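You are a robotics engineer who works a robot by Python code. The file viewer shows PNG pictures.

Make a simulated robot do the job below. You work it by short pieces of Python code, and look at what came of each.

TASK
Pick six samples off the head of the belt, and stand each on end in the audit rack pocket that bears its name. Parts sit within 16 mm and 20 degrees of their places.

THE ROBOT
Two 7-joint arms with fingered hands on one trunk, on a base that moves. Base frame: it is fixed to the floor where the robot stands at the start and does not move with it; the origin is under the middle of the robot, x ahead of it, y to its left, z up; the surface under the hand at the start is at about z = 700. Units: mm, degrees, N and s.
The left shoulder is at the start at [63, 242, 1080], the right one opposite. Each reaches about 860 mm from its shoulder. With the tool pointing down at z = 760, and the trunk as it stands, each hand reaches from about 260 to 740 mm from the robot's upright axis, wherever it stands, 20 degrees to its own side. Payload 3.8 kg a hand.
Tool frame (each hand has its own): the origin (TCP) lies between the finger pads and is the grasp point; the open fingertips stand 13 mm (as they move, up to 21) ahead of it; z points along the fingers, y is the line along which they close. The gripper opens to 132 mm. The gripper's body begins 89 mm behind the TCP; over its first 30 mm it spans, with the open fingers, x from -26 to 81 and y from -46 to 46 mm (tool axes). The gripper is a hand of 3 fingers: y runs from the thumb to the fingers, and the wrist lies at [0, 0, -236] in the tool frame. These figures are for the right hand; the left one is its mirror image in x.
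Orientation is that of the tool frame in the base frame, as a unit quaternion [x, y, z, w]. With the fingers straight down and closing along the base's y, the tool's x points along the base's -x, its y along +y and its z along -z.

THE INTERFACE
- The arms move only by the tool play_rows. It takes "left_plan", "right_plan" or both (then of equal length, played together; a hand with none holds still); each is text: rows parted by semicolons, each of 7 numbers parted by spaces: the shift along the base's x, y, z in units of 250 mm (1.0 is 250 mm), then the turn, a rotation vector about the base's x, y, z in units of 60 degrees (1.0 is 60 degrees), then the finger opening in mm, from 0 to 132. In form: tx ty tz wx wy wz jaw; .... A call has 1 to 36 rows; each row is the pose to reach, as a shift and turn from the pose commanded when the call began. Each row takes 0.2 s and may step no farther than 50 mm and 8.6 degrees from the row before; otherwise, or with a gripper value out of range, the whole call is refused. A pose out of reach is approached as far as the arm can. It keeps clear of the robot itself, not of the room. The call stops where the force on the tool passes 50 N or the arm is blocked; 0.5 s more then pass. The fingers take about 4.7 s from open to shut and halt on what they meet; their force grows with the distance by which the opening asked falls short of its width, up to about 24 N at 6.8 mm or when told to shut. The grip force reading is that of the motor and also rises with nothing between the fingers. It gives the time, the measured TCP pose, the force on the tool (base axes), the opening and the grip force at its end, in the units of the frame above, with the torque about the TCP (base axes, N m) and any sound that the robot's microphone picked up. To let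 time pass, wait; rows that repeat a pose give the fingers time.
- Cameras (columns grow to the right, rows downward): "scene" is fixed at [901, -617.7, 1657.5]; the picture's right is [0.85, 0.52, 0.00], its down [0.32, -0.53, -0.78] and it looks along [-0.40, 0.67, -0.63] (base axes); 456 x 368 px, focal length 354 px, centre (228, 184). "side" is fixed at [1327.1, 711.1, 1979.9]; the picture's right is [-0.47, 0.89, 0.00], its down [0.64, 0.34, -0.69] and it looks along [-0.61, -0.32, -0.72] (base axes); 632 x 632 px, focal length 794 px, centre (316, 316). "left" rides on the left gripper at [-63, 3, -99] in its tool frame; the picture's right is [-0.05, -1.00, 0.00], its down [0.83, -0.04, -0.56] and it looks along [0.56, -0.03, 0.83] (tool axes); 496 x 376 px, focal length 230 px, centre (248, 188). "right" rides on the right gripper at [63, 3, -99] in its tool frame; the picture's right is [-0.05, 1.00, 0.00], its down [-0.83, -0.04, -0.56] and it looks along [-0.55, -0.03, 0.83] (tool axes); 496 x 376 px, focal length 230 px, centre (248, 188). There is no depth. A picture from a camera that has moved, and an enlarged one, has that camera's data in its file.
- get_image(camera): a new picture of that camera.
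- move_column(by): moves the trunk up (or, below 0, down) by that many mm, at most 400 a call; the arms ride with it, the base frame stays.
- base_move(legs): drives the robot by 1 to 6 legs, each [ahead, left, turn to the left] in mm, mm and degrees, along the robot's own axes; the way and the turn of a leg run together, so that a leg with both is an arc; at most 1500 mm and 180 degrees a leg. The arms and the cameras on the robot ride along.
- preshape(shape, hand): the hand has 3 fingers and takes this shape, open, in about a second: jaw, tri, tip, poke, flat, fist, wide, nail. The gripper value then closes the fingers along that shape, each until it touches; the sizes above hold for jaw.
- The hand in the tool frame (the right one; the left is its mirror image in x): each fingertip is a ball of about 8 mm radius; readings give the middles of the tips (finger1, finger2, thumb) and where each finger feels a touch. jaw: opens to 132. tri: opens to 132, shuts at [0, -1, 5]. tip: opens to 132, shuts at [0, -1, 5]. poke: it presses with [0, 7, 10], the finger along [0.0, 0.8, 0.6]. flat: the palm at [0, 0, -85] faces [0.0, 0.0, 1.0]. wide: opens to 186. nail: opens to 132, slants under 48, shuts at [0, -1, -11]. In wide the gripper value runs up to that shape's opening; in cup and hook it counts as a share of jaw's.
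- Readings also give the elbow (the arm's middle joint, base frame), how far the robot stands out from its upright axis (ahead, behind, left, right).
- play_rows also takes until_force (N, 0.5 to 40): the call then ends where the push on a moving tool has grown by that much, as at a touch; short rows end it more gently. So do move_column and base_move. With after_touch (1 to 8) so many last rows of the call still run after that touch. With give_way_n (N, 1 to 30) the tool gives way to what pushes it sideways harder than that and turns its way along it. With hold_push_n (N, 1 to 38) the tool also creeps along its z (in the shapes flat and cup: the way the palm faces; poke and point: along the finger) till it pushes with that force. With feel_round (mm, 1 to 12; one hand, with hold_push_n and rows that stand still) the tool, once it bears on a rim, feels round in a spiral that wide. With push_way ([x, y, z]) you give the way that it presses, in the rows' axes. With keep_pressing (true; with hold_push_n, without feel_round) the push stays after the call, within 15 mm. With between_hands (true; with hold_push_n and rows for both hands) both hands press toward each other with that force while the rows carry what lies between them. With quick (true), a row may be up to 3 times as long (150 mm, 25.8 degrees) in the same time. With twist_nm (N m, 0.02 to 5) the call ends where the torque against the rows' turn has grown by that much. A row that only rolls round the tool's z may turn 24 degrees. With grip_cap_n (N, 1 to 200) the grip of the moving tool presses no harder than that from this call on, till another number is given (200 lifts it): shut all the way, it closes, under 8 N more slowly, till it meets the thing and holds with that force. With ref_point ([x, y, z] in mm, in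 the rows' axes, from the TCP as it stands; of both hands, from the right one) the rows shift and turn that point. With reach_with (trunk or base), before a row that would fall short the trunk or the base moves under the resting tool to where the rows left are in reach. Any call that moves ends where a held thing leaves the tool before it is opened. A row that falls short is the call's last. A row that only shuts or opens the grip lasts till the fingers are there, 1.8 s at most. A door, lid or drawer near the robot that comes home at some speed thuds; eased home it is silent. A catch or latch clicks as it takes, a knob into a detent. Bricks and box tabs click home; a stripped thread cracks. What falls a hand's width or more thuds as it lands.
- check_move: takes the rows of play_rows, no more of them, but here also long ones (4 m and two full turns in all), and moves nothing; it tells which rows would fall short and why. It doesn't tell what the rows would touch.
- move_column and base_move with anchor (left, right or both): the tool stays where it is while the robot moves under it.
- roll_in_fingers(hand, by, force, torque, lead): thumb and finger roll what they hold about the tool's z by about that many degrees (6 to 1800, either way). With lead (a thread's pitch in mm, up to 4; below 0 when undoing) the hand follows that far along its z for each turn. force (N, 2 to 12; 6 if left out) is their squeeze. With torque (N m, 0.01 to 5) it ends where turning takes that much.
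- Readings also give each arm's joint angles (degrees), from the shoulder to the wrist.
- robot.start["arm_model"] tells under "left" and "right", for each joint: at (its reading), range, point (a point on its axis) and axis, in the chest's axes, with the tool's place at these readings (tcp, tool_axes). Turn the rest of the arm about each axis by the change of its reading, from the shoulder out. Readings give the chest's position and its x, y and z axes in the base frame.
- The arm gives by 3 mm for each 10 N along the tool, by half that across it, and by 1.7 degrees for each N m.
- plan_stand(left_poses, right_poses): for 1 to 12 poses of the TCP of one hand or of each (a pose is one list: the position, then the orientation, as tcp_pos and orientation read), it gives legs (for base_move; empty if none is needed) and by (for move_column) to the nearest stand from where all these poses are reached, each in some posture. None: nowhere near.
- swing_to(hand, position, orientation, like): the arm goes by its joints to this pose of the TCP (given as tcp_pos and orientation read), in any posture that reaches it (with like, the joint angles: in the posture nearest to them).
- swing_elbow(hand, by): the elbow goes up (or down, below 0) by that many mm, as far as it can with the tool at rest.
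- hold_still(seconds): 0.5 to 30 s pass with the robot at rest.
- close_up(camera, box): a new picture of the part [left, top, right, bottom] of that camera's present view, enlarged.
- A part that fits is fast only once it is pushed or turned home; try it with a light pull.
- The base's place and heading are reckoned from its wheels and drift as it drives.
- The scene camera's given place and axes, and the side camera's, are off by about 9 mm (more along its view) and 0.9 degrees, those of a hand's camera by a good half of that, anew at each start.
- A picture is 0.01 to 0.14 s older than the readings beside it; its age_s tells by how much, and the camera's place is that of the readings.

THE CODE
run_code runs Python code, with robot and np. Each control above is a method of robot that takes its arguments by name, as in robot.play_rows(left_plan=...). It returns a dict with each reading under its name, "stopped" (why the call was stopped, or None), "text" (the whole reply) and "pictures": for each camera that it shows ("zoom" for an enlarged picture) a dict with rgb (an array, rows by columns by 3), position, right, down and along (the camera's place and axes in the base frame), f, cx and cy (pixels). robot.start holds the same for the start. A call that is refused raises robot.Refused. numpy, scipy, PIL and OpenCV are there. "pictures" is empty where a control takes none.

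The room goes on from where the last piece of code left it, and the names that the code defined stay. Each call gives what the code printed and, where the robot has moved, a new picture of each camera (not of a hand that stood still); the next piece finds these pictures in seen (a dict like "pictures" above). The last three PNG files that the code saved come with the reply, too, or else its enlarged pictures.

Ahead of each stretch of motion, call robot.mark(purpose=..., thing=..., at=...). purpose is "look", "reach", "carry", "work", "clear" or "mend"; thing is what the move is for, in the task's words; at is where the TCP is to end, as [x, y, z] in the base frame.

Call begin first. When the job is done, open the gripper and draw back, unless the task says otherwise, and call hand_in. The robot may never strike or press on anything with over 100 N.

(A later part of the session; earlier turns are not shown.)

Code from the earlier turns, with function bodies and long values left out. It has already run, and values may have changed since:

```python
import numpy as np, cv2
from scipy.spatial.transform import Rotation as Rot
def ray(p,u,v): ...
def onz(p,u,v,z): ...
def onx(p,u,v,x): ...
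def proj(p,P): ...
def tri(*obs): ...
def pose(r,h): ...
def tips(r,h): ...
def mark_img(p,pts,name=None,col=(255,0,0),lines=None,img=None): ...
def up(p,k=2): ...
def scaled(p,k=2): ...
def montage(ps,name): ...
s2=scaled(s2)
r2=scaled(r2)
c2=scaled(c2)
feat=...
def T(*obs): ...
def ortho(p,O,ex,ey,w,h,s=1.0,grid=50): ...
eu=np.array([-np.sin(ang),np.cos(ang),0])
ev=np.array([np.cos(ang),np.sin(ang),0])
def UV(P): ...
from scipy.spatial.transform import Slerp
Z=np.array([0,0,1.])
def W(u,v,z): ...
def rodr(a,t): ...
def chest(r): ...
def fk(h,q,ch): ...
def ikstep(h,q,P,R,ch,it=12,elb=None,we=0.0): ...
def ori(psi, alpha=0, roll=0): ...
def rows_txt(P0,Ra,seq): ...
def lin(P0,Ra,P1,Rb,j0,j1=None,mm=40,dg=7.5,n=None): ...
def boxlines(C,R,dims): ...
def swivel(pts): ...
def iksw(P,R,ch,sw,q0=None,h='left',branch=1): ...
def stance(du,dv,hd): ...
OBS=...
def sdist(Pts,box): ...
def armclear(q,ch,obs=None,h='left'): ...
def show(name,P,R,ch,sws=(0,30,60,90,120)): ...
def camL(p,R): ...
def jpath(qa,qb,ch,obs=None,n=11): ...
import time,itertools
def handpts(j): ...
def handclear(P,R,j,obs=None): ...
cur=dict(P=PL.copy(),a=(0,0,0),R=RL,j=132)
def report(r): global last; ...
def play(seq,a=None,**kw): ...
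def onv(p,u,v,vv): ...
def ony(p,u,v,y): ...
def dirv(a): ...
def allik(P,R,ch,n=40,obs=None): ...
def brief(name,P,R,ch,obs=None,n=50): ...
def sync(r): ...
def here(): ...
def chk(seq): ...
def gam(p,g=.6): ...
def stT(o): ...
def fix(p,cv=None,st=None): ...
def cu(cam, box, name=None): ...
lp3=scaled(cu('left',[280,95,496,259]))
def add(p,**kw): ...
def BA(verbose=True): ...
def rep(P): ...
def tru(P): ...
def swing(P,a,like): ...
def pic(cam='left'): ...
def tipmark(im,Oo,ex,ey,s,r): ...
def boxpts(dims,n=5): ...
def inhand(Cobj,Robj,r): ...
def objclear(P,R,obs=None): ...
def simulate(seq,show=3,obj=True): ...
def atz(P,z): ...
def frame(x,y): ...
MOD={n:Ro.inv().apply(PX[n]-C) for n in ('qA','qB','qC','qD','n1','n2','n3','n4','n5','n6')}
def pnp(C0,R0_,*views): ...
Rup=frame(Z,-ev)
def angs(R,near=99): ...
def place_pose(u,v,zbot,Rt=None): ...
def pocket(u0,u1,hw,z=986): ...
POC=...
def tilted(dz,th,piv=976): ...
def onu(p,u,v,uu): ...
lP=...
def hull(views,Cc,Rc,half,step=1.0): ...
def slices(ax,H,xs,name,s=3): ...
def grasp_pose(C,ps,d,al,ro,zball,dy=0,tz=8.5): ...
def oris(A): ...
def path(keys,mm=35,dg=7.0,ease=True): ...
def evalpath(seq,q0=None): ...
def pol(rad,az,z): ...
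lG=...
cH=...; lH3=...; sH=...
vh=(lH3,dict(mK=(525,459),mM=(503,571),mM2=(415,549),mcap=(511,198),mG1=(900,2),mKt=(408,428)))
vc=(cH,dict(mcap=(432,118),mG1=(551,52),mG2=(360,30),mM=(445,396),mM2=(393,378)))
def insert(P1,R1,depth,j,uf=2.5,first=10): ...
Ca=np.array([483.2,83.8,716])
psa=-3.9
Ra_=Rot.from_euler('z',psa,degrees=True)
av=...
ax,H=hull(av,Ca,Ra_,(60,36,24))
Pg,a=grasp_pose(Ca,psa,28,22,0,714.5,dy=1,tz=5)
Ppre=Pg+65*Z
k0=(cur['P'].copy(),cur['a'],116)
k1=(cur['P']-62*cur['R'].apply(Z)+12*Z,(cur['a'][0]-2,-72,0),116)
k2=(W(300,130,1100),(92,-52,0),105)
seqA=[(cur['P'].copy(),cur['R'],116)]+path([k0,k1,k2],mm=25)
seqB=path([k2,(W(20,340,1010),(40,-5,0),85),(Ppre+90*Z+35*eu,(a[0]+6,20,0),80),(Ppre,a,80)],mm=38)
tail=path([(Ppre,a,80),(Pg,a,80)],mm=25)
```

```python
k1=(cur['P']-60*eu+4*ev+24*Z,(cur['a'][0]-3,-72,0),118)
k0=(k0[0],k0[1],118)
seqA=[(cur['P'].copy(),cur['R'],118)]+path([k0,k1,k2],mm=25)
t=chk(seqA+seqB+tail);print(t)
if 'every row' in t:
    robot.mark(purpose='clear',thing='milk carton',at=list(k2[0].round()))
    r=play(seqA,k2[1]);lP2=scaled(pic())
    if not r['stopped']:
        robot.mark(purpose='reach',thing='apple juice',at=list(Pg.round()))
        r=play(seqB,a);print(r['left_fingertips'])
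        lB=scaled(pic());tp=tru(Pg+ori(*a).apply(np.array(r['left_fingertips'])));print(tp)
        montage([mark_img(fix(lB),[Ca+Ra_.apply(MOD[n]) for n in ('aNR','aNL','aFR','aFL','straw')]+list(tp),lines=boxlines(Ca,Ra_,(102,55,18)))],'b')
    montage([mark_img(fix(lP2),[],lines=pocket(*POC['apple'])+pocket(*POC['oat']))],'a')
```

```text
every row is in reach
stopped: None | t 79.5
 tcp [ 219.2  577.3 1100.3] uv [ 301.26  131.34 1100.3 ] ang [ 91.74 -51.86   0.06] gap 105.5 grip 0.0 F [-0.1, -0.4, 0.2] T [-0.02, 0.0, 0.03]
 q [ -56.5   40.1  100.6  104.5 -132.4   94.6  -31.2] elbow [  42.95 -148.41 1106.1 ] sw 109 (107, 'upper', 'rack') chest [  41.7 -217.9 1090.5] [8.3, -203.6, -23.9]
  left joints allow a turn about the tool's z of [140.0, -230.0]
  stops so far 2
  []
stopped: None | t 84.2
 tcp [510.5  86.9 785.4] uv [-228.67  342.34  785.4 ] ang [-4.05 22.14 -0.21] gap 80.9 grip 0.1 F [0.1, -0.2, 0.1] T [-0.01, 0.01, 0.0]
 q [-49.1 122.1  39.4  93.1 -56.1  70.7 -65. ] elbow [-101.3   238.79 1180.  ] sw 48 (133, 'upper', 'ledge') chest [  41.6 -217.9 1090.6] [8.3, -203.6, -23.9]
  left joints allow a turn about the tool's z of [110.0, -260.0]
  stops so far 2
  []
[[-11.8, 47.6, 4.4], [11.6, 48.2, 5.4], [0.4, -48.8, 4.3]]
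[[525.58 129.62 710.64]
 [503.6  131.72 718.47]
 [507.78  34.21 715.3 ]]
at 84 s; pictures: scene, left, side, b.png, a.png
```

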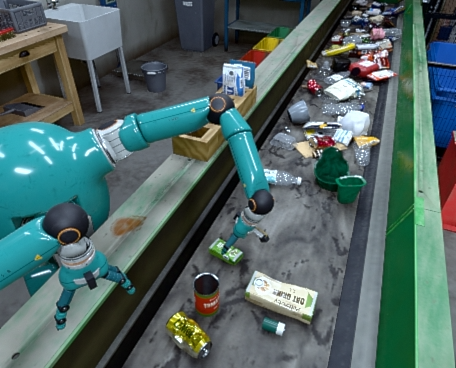

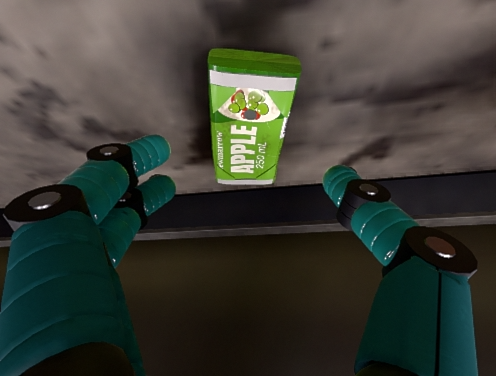

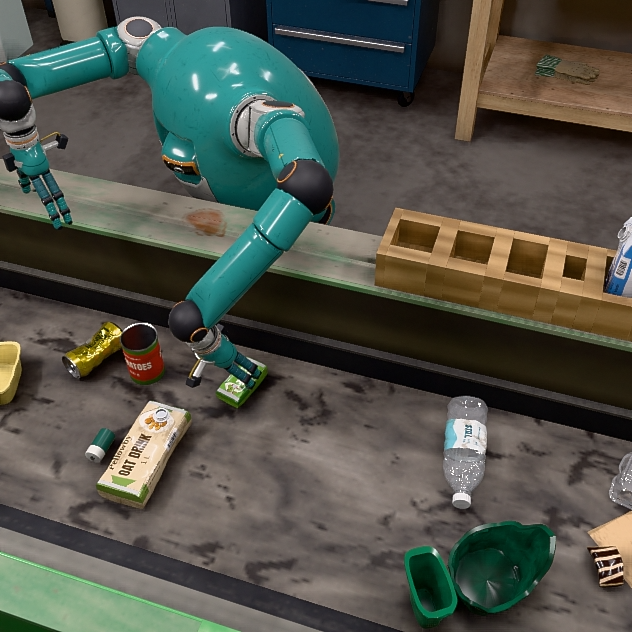

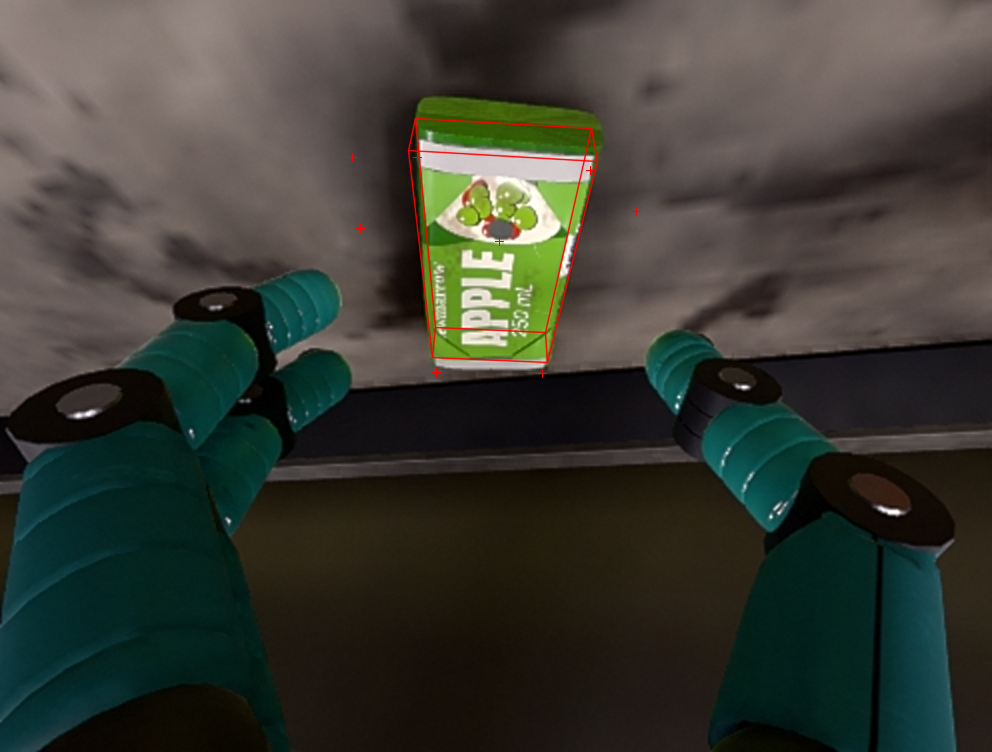

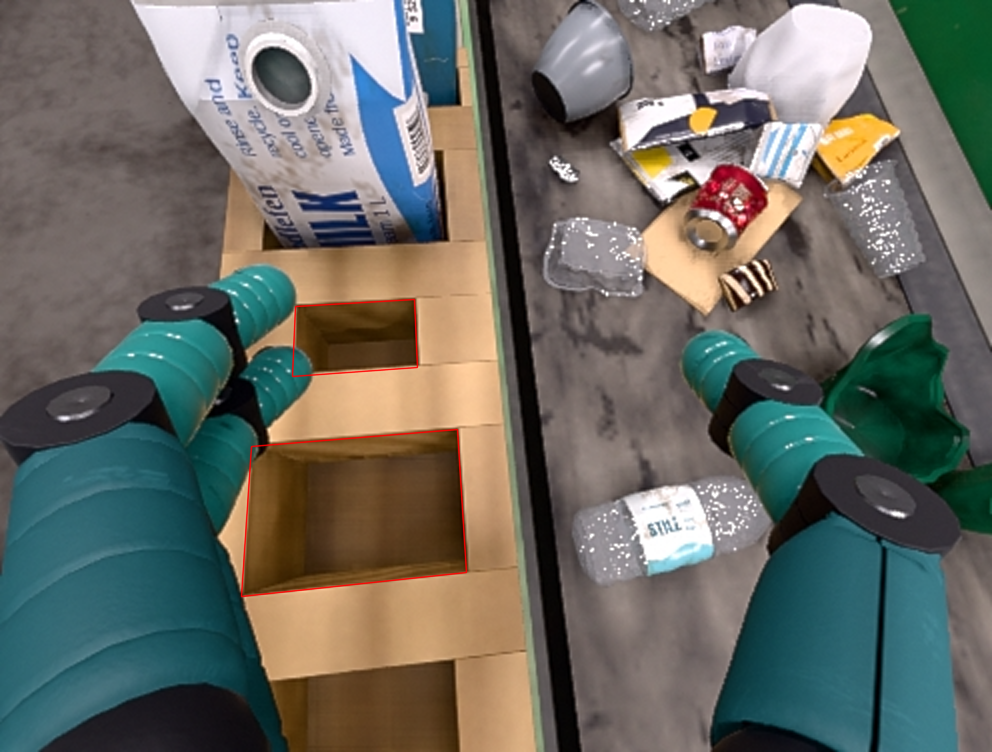

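```python
print('P4 floor',UV(onu(fix(lP2),380,340,377)),UV(onv(fix(lP2),329,343,41.5)),'P3',UV(onv(fix(lP2),306,461,23.5)))
lz=scaled(cu('left',[150,40,350,192]));sz=cu('side',[190,325,296,431]);cz=scaled(cu('scene',[190,215,266,276]))
pp=[Ca+Ra_.apply(MOD[n]) for n in ('aNR','aNL','aFR','aFL','straw')]
montage([mark_img(fix(lz),pp)],'a');montage([mark_img(fix(sz),pp+list(tru(tips(r,'left')))),mark_img(fix(cz),pp+list(tru(tips(r,'left'))))],'b')
```

```text
P4 floor [377.    75.77 931.76] [379.79  41.5  925.96] P3 [305.94  23.5  910.09]
at 84 s; pictures: a.png, b.png
```

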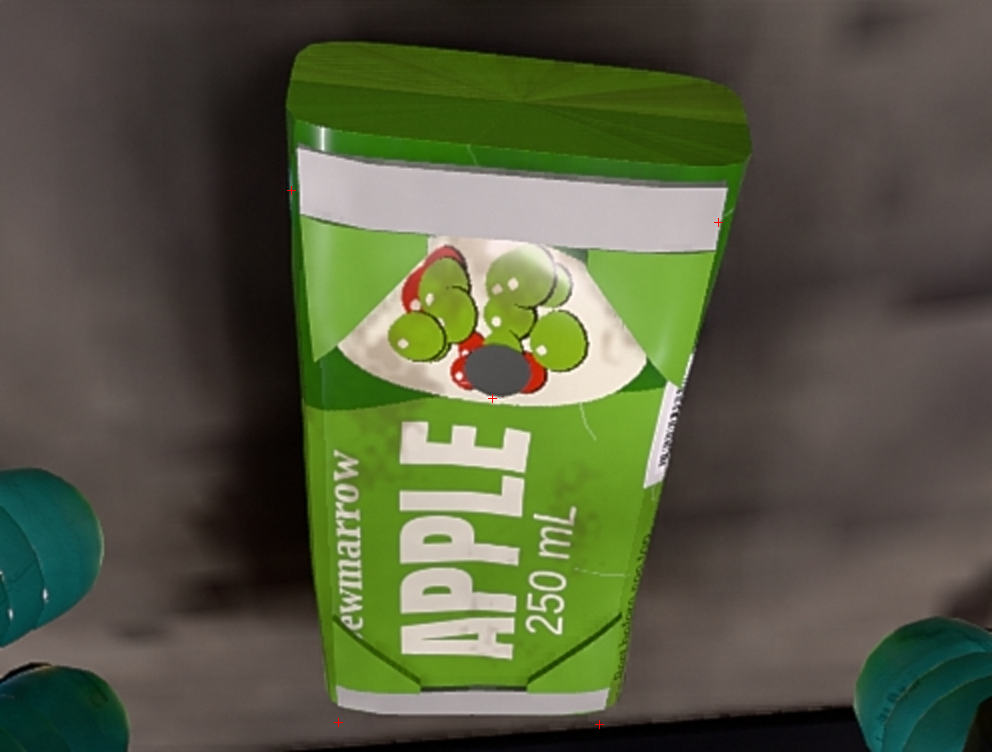

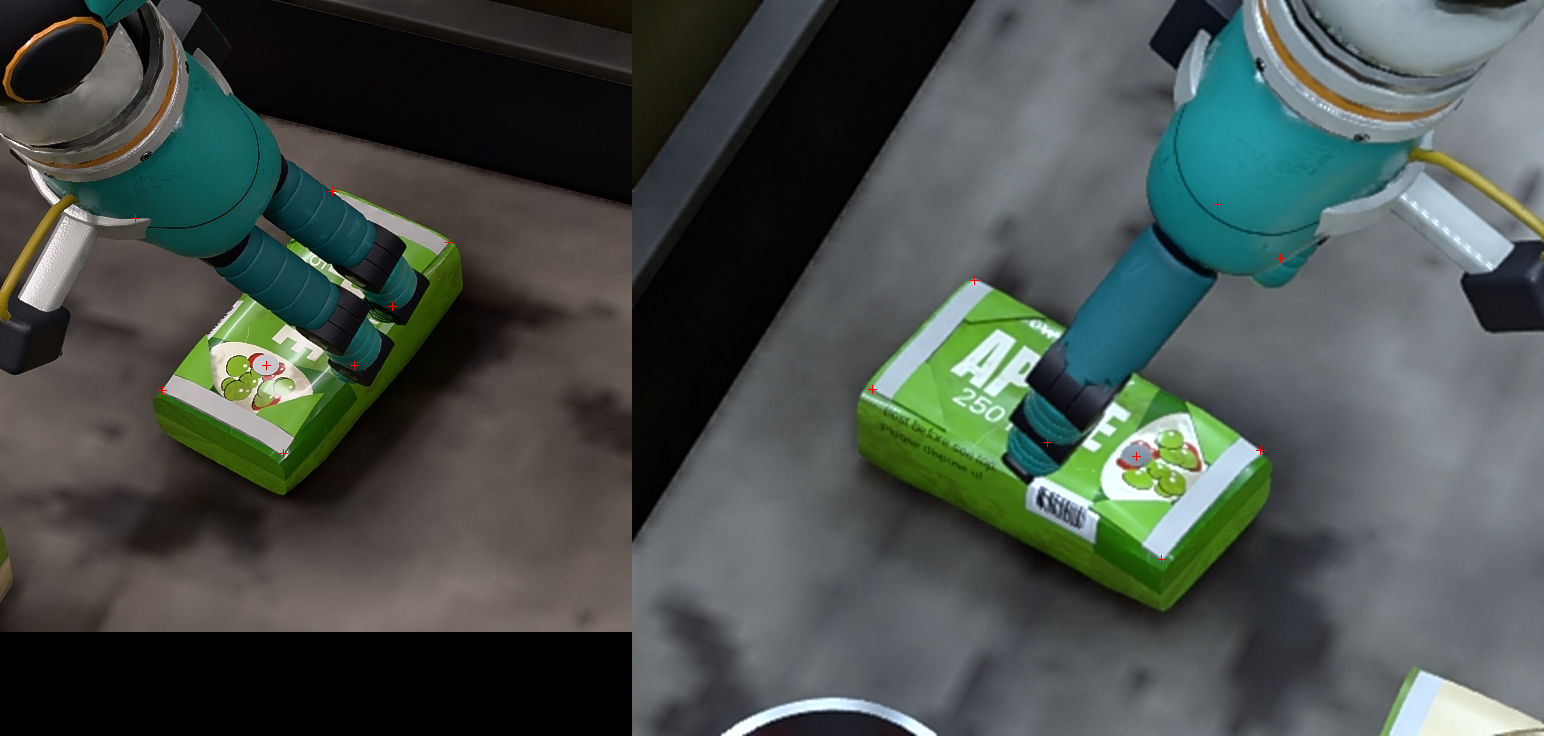

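```python
vh=(lz,dict(aFL=(297,147),aFR=(728,188),straw=(497,370),aNL=(339,708),aNR=(605,710)))
dl=np.mean([onz(fix(lz),*uv,(Ca+Ra_.apply(MOD[n]))[2])-(Ca+Ra_.apply(MOD[n])) for n,uv in vh[1].items() if n in('aFL','aFR','straw')],0);print(dl,pnp(Ca,Ra_,vh)[0]-Ca)
Pg,a=grasp_pose(Ca+dl,psa,28.5,22,0,714.5,dy=1.5,tz=5)
seq=path([here(),(Pg+30*Z,a,78),(Pg,a,76)],mm=16);t=chk(seq);print(t)
if 'every row' in t:
    r=play(seq,a)
    if not r['stopped'] and abs(r['left_ft_force'][2])<3:
        r=play([(cur['P'],cur['R'],42)]*2,grip_cap_n=10);print(r['left_fingertips'],tru(tips(r,'left')))
        lG=scaled(pic())
        if all(t is not None for t in r.get('left_touch',[None])):
            robot.mark(purpose='carry',thing='apple juice',at=list(rep(W(354,71,1014)).round()))
            P0=cur['P'].copy();r=play([(P0+z*Z,cur['R'],42) for z in (4,12,25,42,60,72)])
    lH=scaled(pic());sH=cu('side',[190,315,296,421]);cH=scaled(cu('scene',[195,205,271,266]))
    montage([lG,lH],'a');montage([sH,cH],'b')
```

```text
pnp rms 0.2
[ 4.61 -0.9   0.  ] [ 3.36 -0.88 -1.22]
every row is in reach
stopped: None | t 85.9
 tcp [517.5  87.3 718.1] uv [-229.37  349.32  718.1 ] ang [-3.86 22.26  0.06] gap 77.1 grip 0.1 F [-1.8, 0.4, 4.3] T [0.24, -0.05, 0.1]
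 q [-58.5 134.   32.6  85.5 -44.4  57.6 -73.6] elbow [-155.14  267.42 1165.1 ] sw 31 (134, 'wrist', 'skirt') chest [  41.6 -217.2 1093.3] [8.3, -203.6, -23.9]
  left_touch [[-16.1, 48.7, 14.7], None, None]
  left joints allow a turn about the tool's z of [100.0, -260.0]
  stops so far 2
  []
at 86 s; pictures: scene, left, side, a.png, b.png
```

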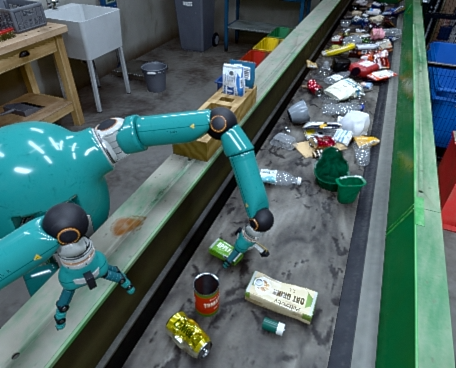

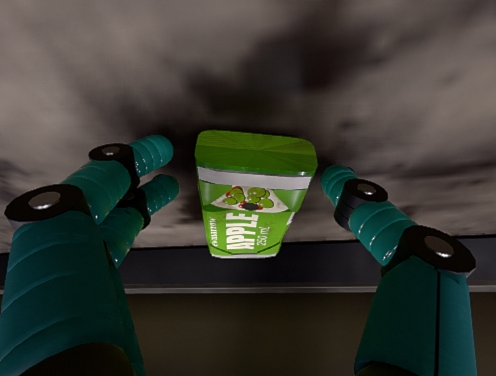

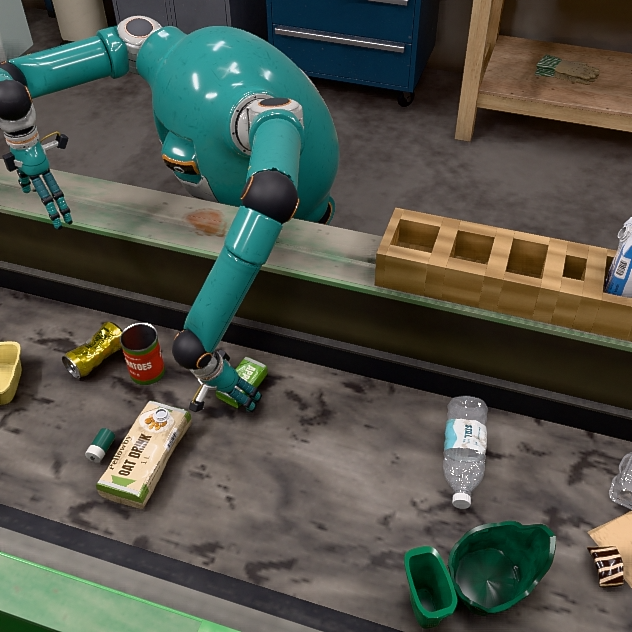

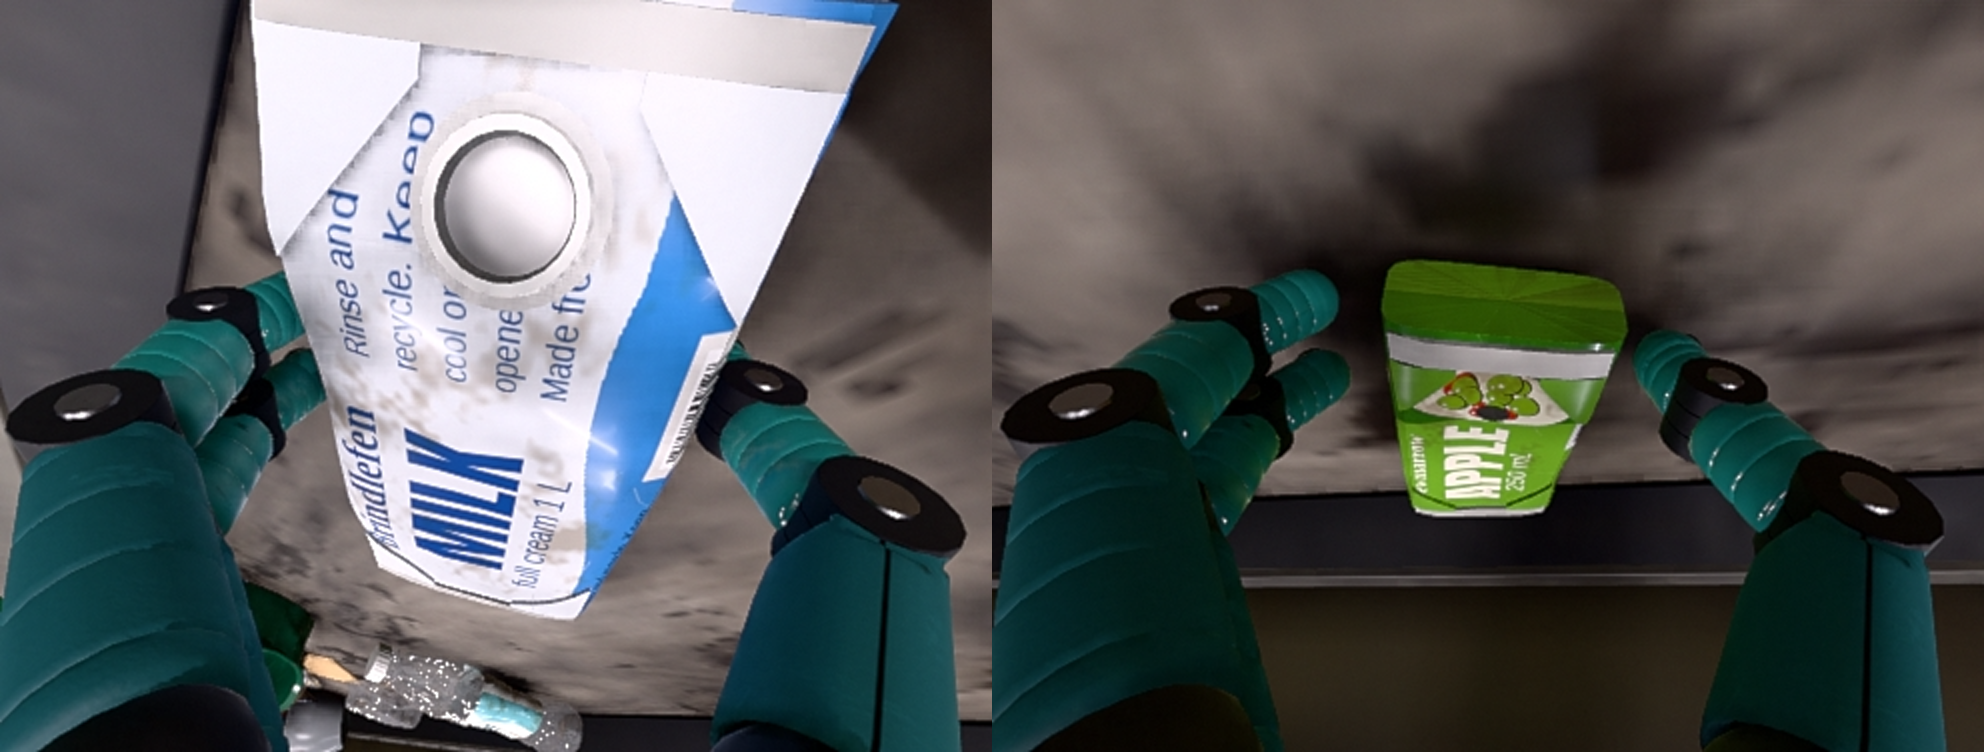

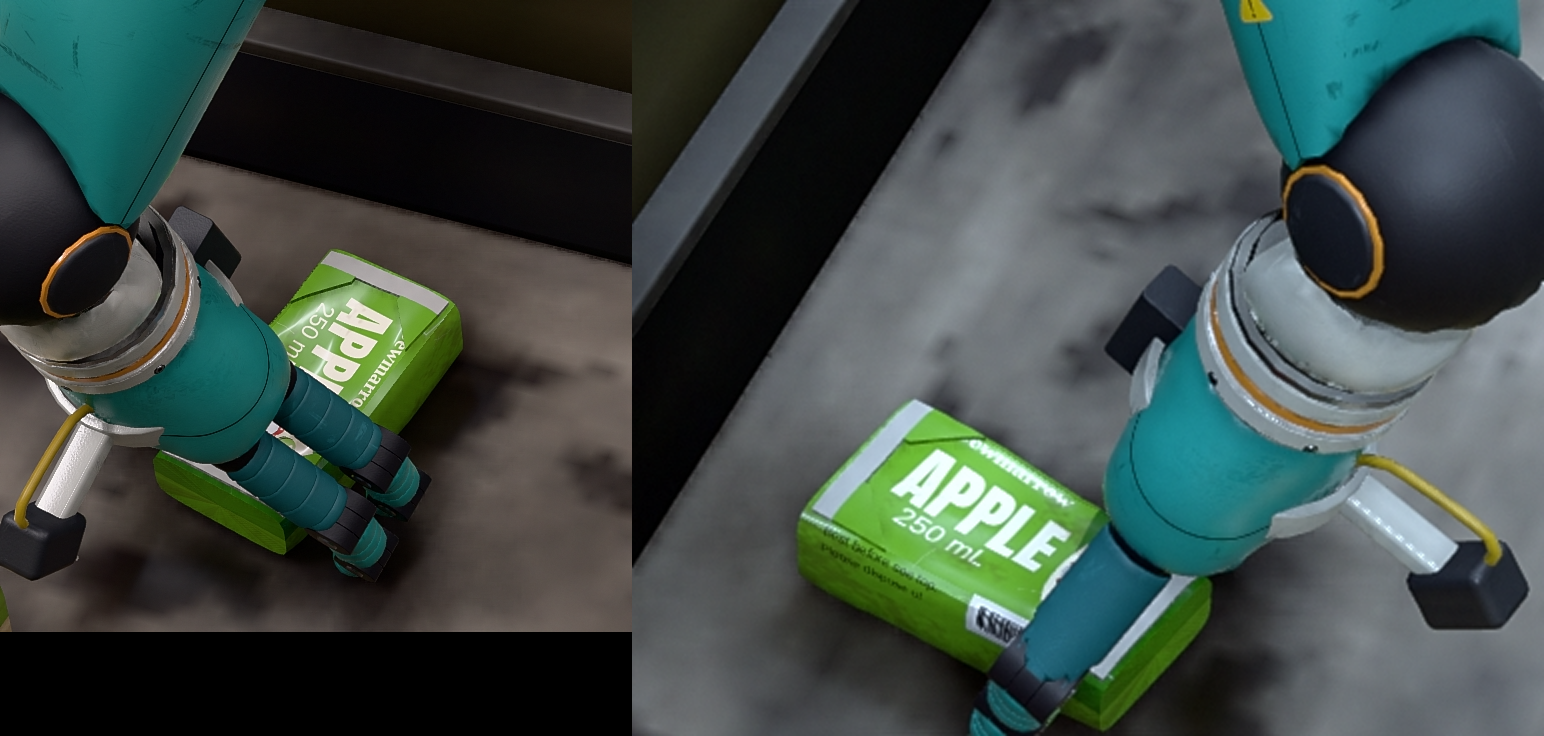

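```python
vh=(lH,dict(straw=(501,413),aFL=(396,334),aFR=(624,353),aNL=(423,511),aNR=(552,512)))
Cn,Rn=pnp(Ca,Ra_,vh);tl=Ra_.inv().apply(tru(tips(r,'left'))-Cn);print(Cn,tl)
dx=float(np.clip(28.5-tl[:,0].mean(),-4,4));P0=cur['P']+2*Z+dx*dirv(psa)
r=play([(P0,cur['R'],72),(P0,cur['R'],42),(P0,cur['R'],42)],grip_cap_n=10);print(r['left_fingertips'],tru(tips(r,'left')))
lG=scaled(pic())
if all(t is not None for t in r.get('left_touch',[None])):
    robot.mark(purpose='carry',thing='apple juice',at=list(rep(W(354,71,1014)).round()))
    r=play([(P0+z*Z,cur['R'],42) for z in (4,12,25,42,60,72)])
lH=scaled(pic());sH=cu('side',[190,315,296,421]);cH=scaled(cu('scene',[195,205,271,266]))
montage([lG,lH],'a');montage([sH,cH],'b')
```

```text
pnp rms 0.32
[487.1   82.23 715.05] [[ 41.57  51.94  -5.93]
 [ 19.48  50.05   2.14]
 [ 30.95 -43.56  -0.95]]
stopped: None | t 87.1
 tcp [514.6  87.1 719.9] uv [-229.11  346.42  719.9 ] ang [-3.93 22.14 -0.19] gap 50.7 grip 10.1 F [-0.5, -0.1, -0.5] T [-0.02, -0.02, 0.04]
 q [-57.8 133.4  32.4  86.7 -45.   57.3 -73.3] elbow [-155.93  267.91 1167.  ] sw 32 (131, 'wrist', 'skirt') chest [  42.1 -217.1 1093.2] [8.3, -203.6, -23.9]
  left_mean force [0.31, 0.24, -0.08]
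  left_touch [[-11.0, 27.3, 5.1], [11.2, 26.8, 4.4], [0.0, -26.8, 3.1]]
  right_mean force [0.0, -0.31, 0.03]
  left joints allow a turn about the tool's z of [100.0, -260.0]
  stops so far 2
  []
[[-12.5, 33.0, 5.4], [12.1, 32.5, 4.5], [0.2, -33.6, 4.4]] [[528.42 116.5  710.08]
 [505.99 117.6  720.19]
 [512.41  50.87 716.01]]
stopped: None | t 88.7
 tcp [512.6  85.8 794. ] uv [-230.08  344.25  794.  ] ang [-3.82 22.14 -0.16] gap 50.8 grip 9.6 F [0.2, 0.0, -0.4] T [-0.01, 0.01, -0.01]
 q [-39.8 123.7  29.1  93.8 -53.   69.7 -66.2] elbow [-106.5   240.91 1193.8 ] sw 45 (133, 'upper', 'ledge') chest [  42.1 -217.1 1093.2] [8.3, -203.6, -23.9]
  left_touch [[-10.2, 26.9, 5.0], [10.6, 25.9, 5.2], [0.3, -26.8, 4.3]]
  left joints allow a turn about the tool's z of [110.0, -260.0]
  stops so far 2
  []
at 89 s; pictures: scene, left, side, a.png, b.png
```

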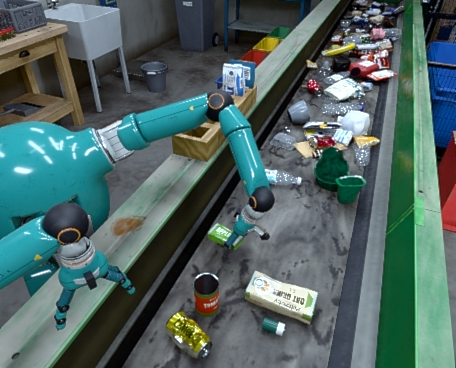

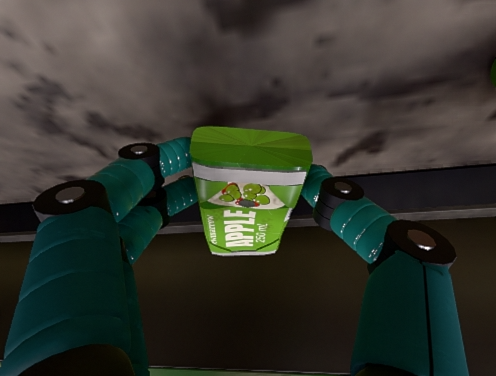

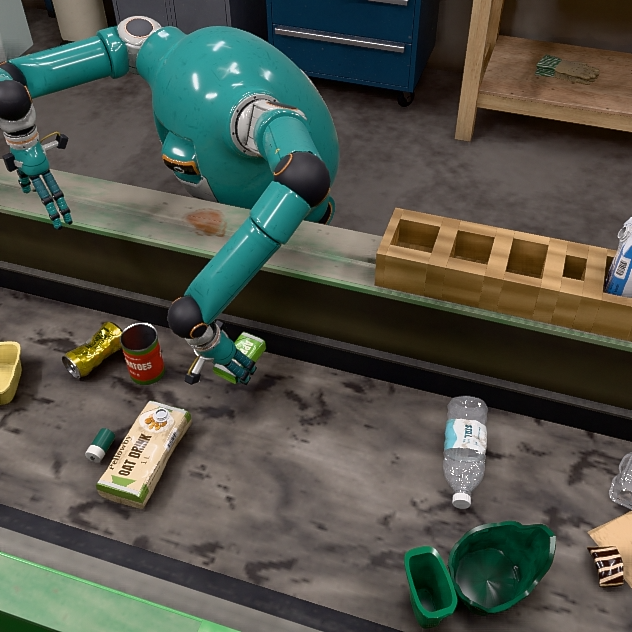

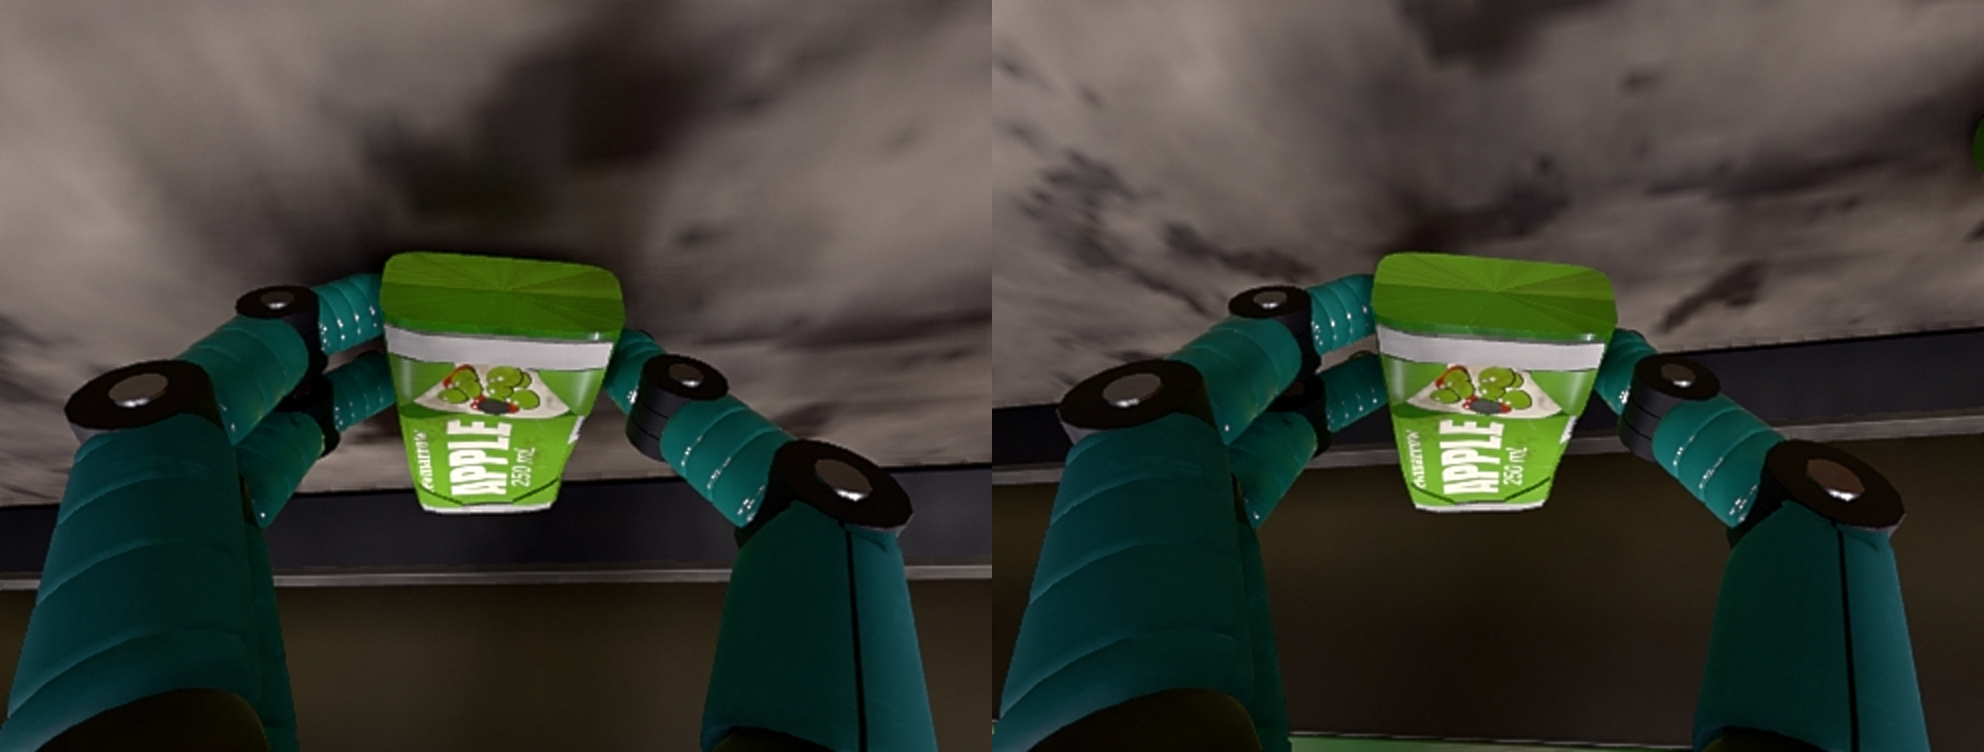

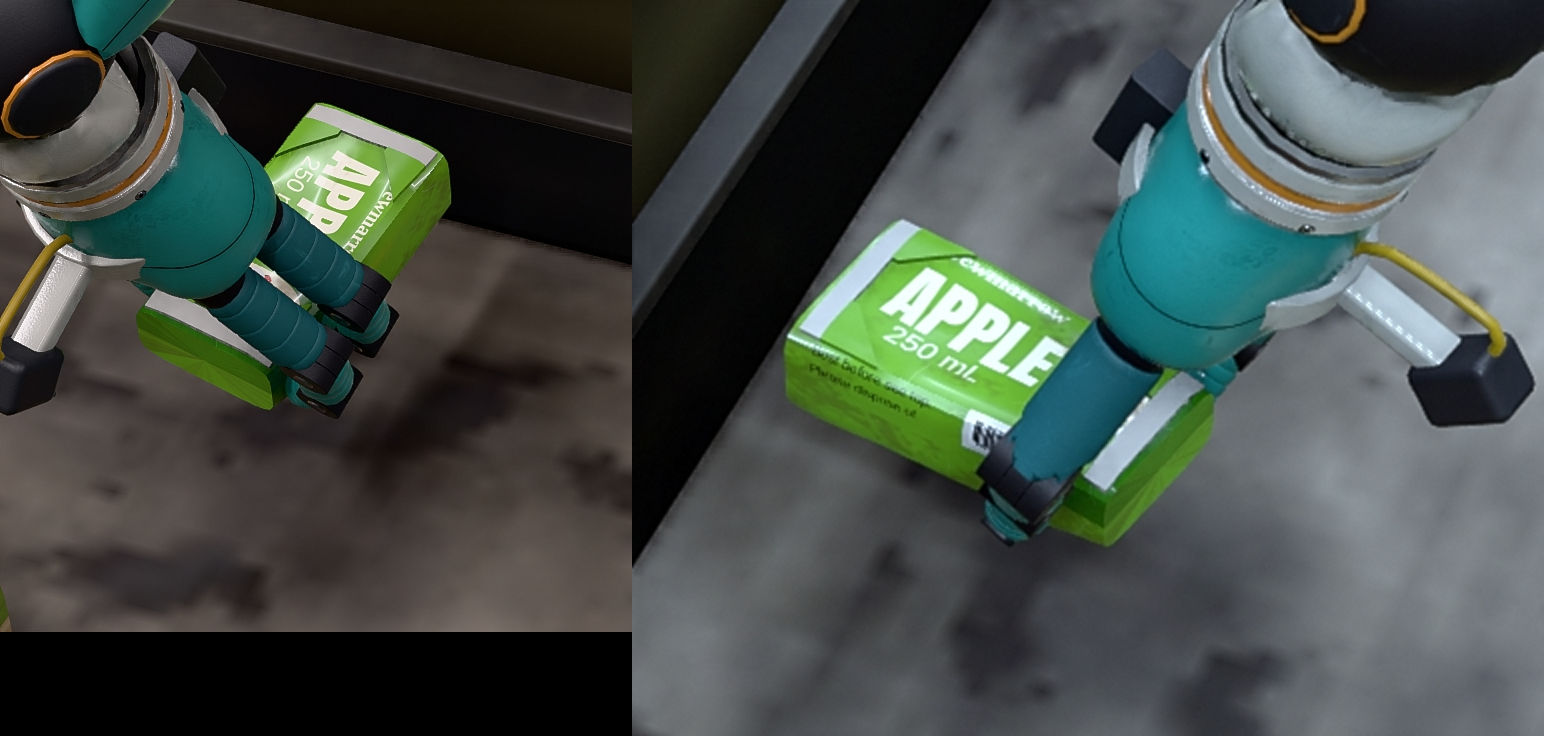

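```python
oh=dict(straw=(495,407),aFL=(385,325),aFR=(615,345),aNL=(421,507),aNR=(551,506))
Cn,Rn=pnp(Ca+72*Z,Ra_,(lH,oh));c_,R_=inhand(Cn,Rn,r);print(Cn,Rn.as_euler('ZYX',degrees=True),c_)
held=dict(c=c_,R=R_,dims=np.array([103,56,32]))
Ph,ah=place_pose(357.8,72.5,1002);print(UV(Ph),np.round(ah))
keys=[here(),(W(-150,335,910),(15,10,0),42),(W(60,290,1050),(52,-20,0),42),(Ph+22*Z-55*eu+45*ev,(ah[0]-8,ah[1]+8,ah[2]),42),(Ph,ah,42)]
seq=path(keys,mm=33,dg=6.5);t=chk(seq);e_=evalpath(seq);oc=min(objclear(P,R) for P,R,j in seq);print(len(seq),t,e_,oc,min(handclear(*s) for s in seq))
if 'every row' in t and e_[2]>40 and oc[0]>=13:
    r=play(seq,ah)
    lH3=scaled(cu('left',[150,110,350,310]));cH=scaled(cu('scene',[195,65,271,126]));sH=cu('side',[526,190,632,296])
    montage([mark_img(fix(lH3),[],lines=pocket(*POC['apple']))],'a');montage([cH,sH],'b')
```

```text
pnp rms 0.39
[484.95  81.45 789.35] [-3.46 -0.17 -0.75] [25.54 -3.52 15.42]
[ 355.96   67.01 1083.01] [100. -68.   0.]
25 every row is in reach (array([ -45.81,   30.71,   95.98,  107.53, -158.28,   86.42,  -33.17]), np.float64(0.0), 27, 12) (15, 'rack') (34, 'milk')
at 89 s; pictures: scene, side
```

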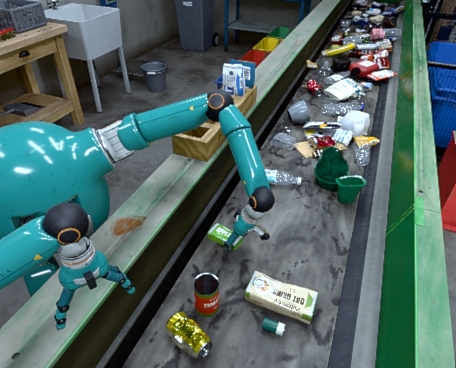

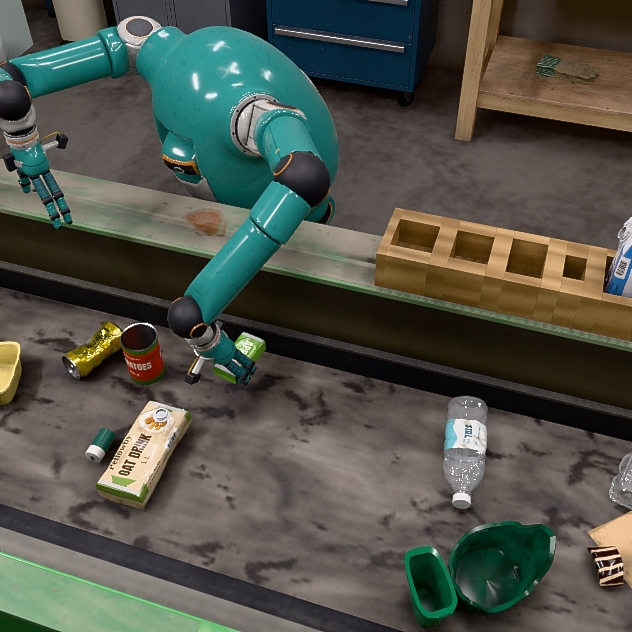

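```python
Pd,ad=place_pose(357.8,72.5,932);tail=path([(Ph,ah,42),(Pd,ad,42)],mm=25)
out=[]
for v1,z1,a1,u2,v2,z2,a2 in itertools.product((335,380),(860,920),(10,),(60,130),(290,350),(1000,1050),(-10,-25)):
    keys=[here(),(W(-130,v1,z1),(15,a1,0),42),(W(u2,v2,z2),(52,a2,0),42),(Ph+22*Z-45*eu+55*ev,(ah[0]-8,ah[1]+8,ah[2]),42),(Ph,ah,42)]
    seq=path(keys,mm=33,dg=6.5);q,em,cl,dq=evalpath(seq);out.append((cl,len(seq),em,dq,(v1,z1,a1,u2,v2,z2,a2),q.round(),evalpath(tail,q)[1:3],seq))
out.sort(key=lambda x:-(min(x[0],60)-2*x[1]))
for o in out[:8]: print(o[:-1])
simulate(out[0][-1]+tail)
```

```text
(52, 26, np.float64(0.0), 10, (380, 860, 10, 60, 350, 1050, -10), array([ -47.,   31.,   95.,  108., -158.,   86.,  -32.]), (np.float64(0.0), 18))
(51, 27, np.float64(0.0), 10, (380, 860, 10, 130, 350, 1050, -10), array([ -43.,   31.,   98.,  108., -160.,   87.,  -36.]), (np.float64(0.0), 18))
(51, 27, np.float64(0.0), 9, (380, 920, 10, 60, 350, 1050, -10), array([ -47.,   31.,   95.,  108., -158.,   86.,  -32.]), (np.float64(0.0), 18))
(50, 28, np.float64(0.0), 9, (380, 920, 10, 130, 350, 1050, -10), array([ -44.,   31.,   97.,  108., -159.,   87.,  -35.]), (np.float64(0.0), 18))
(45, 26, np.float64(0.0), 10, (380, 860, 10, 60, 290, 1050, -10), array([ -50.,   30.,   94.,  108., -156.,   85.,  -29.]), (np.float64(0.0), 18))
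(45, 26, np.float64(0.0), 10, (380, 860, 10, 60, 350, 1000, -10), array([ -46.,   31.,   96.,  108., -158.,   86.,  -33.]), (np.float64(0.0), 18))
(47, 27, np.float64(0.0), 10, (380, 860, 10, 130, 350, 1000, -10), array([ -47.,   31.,   96.,  108., -158.,   86.,  -32.]), (np.float64(0.0), 18))
(45, 26, np.float64(0.0), 9, (380, 920, 10, 60, 290, 1050, -10), array([ -50.,   30.,   94.,  108., -156.,   85.,  -29.]), (np.float64(0.0), 18))
0 [-218.  352.  801.] [-37 120  28  94 -55  71 -64] 0 el [ -92.  231. 1193.] (132, 'upper', 'ledge') (129, 'skirt') (59, 'skirt')
3 [-139.  378.  853.] [-24  94  40  94 -77  90 -53] 0 el [   3.  161. 1125.] (74, 'upper', 'rack') (164, 'skirt') (102, 'skirt')
6 [-69. 382. 923.] [-28  84  62  93 -86 103 -47] 0 el [  31.  118. 1103.] (53, 'upper', 'rack') (200, 'ledge') (143, 'skirt')
9 [ -6. 370. 998.] [-32  80  80  89 -92 114 -43] 0 el [  40.   97. 1106.] (55, 'upper', 'rack') (185, 'rack') (146, 'rack')
12 [  70.  346. 1054.] [-43  76  96  87 -99 115 -40] 0 el [  52.   60. 1127.] (72, 'upper', 'rack') (172, 'rack') (134, 'rack')
15 [ 148.  293. 1079.] [ -47   65  103   95 -111  113  -37] 0 el [  64.   -2. 1115.] (63, 'upper', 'rack') (134, 'rack') (101, 'rack')
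18 [ 218.  225. 1095.] [ -49   52  105  104 -123  107  -37] 0 el [  64.  -72. 1097.] (65, 'upper', 'rack') (100, 'rack') (56, 'rack')
21 [ 284.  152. 1104.] [ -49   41  103  109 -138   98  -36] 0 el [  49. -131. 1075.] (82, 'upper', 'rack') (95, 'rack') (33, 'rack')
24 [ 347.   79. 1089.] [ -47   32   97  108 -155   88  -33] 0 el [  31. -168. 1045.] (82, 'fore', 'rack') (42, 'milk') (21, 'rack')
27 [ 356.   67. 1048.] [ -44   28   92  109 -162   84  -31] 0 el [  20. -176. 1016.] (52, 'fore', 'rack') (34, 'milk') (-20, 'rack')
29 [ 356.   67. 1013.] [ -44   26   86  109 -164   81  -26] 0 el [  13. -185. 1009.] (18, 'wrist', 'rack') (4, 'rack') (-32, 'rack')
min obj (-43, 'rack')
min hand (4, 'rack')
at 89 s; pictures: none, as the robot has not moved
```

```python
seq=out[0][-1];t=chk(seq+tail);print(t)
if 'every row' in t:
    r=play(seq,ah)
    lH3=scaled(cu('left',[150,110,350,310]));cH=scaled(cu('scene',[195,65,271,126]));sH=cu('side',[526,190,632,296])
    montage([mark_img(fix(lH3),[],lines=pocket(*POC['apple']))],'a');montage([cH,sH],'b')
```

```text
every row is in reach
stopped: None | t 94.4
 tcp [ 147.9  622.8 1081.9] uv [ 357.36   68.04 1081.9 ] ang [ 99.54 -67.9    0.52] gap 50.7 grip 9.9 F [0.5, 0.5, -1.2] T [0.03, 0.02, 0.01]
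 q [ -51.2   30.5   92.9  106.9 -154.9   83.6  -28. ] elbow [  24.06 -180.66 1056.8 ] sw 110 (86, 'wrist', 'rack') chest [  42.6 -218.3 1088.7] [8.3, -203.6, -23.9]
  left_touch [[-11.1, 26.8, 5.4], [11.1, 27.5, 4.7], [0.2, -26.6, 4.9]]
  left joints allow a turn about the tool's z of [160.0, -210.0]
  stops so far 2
  []
at 94 s; pictures: scene, left, side, a.png, b.png
```

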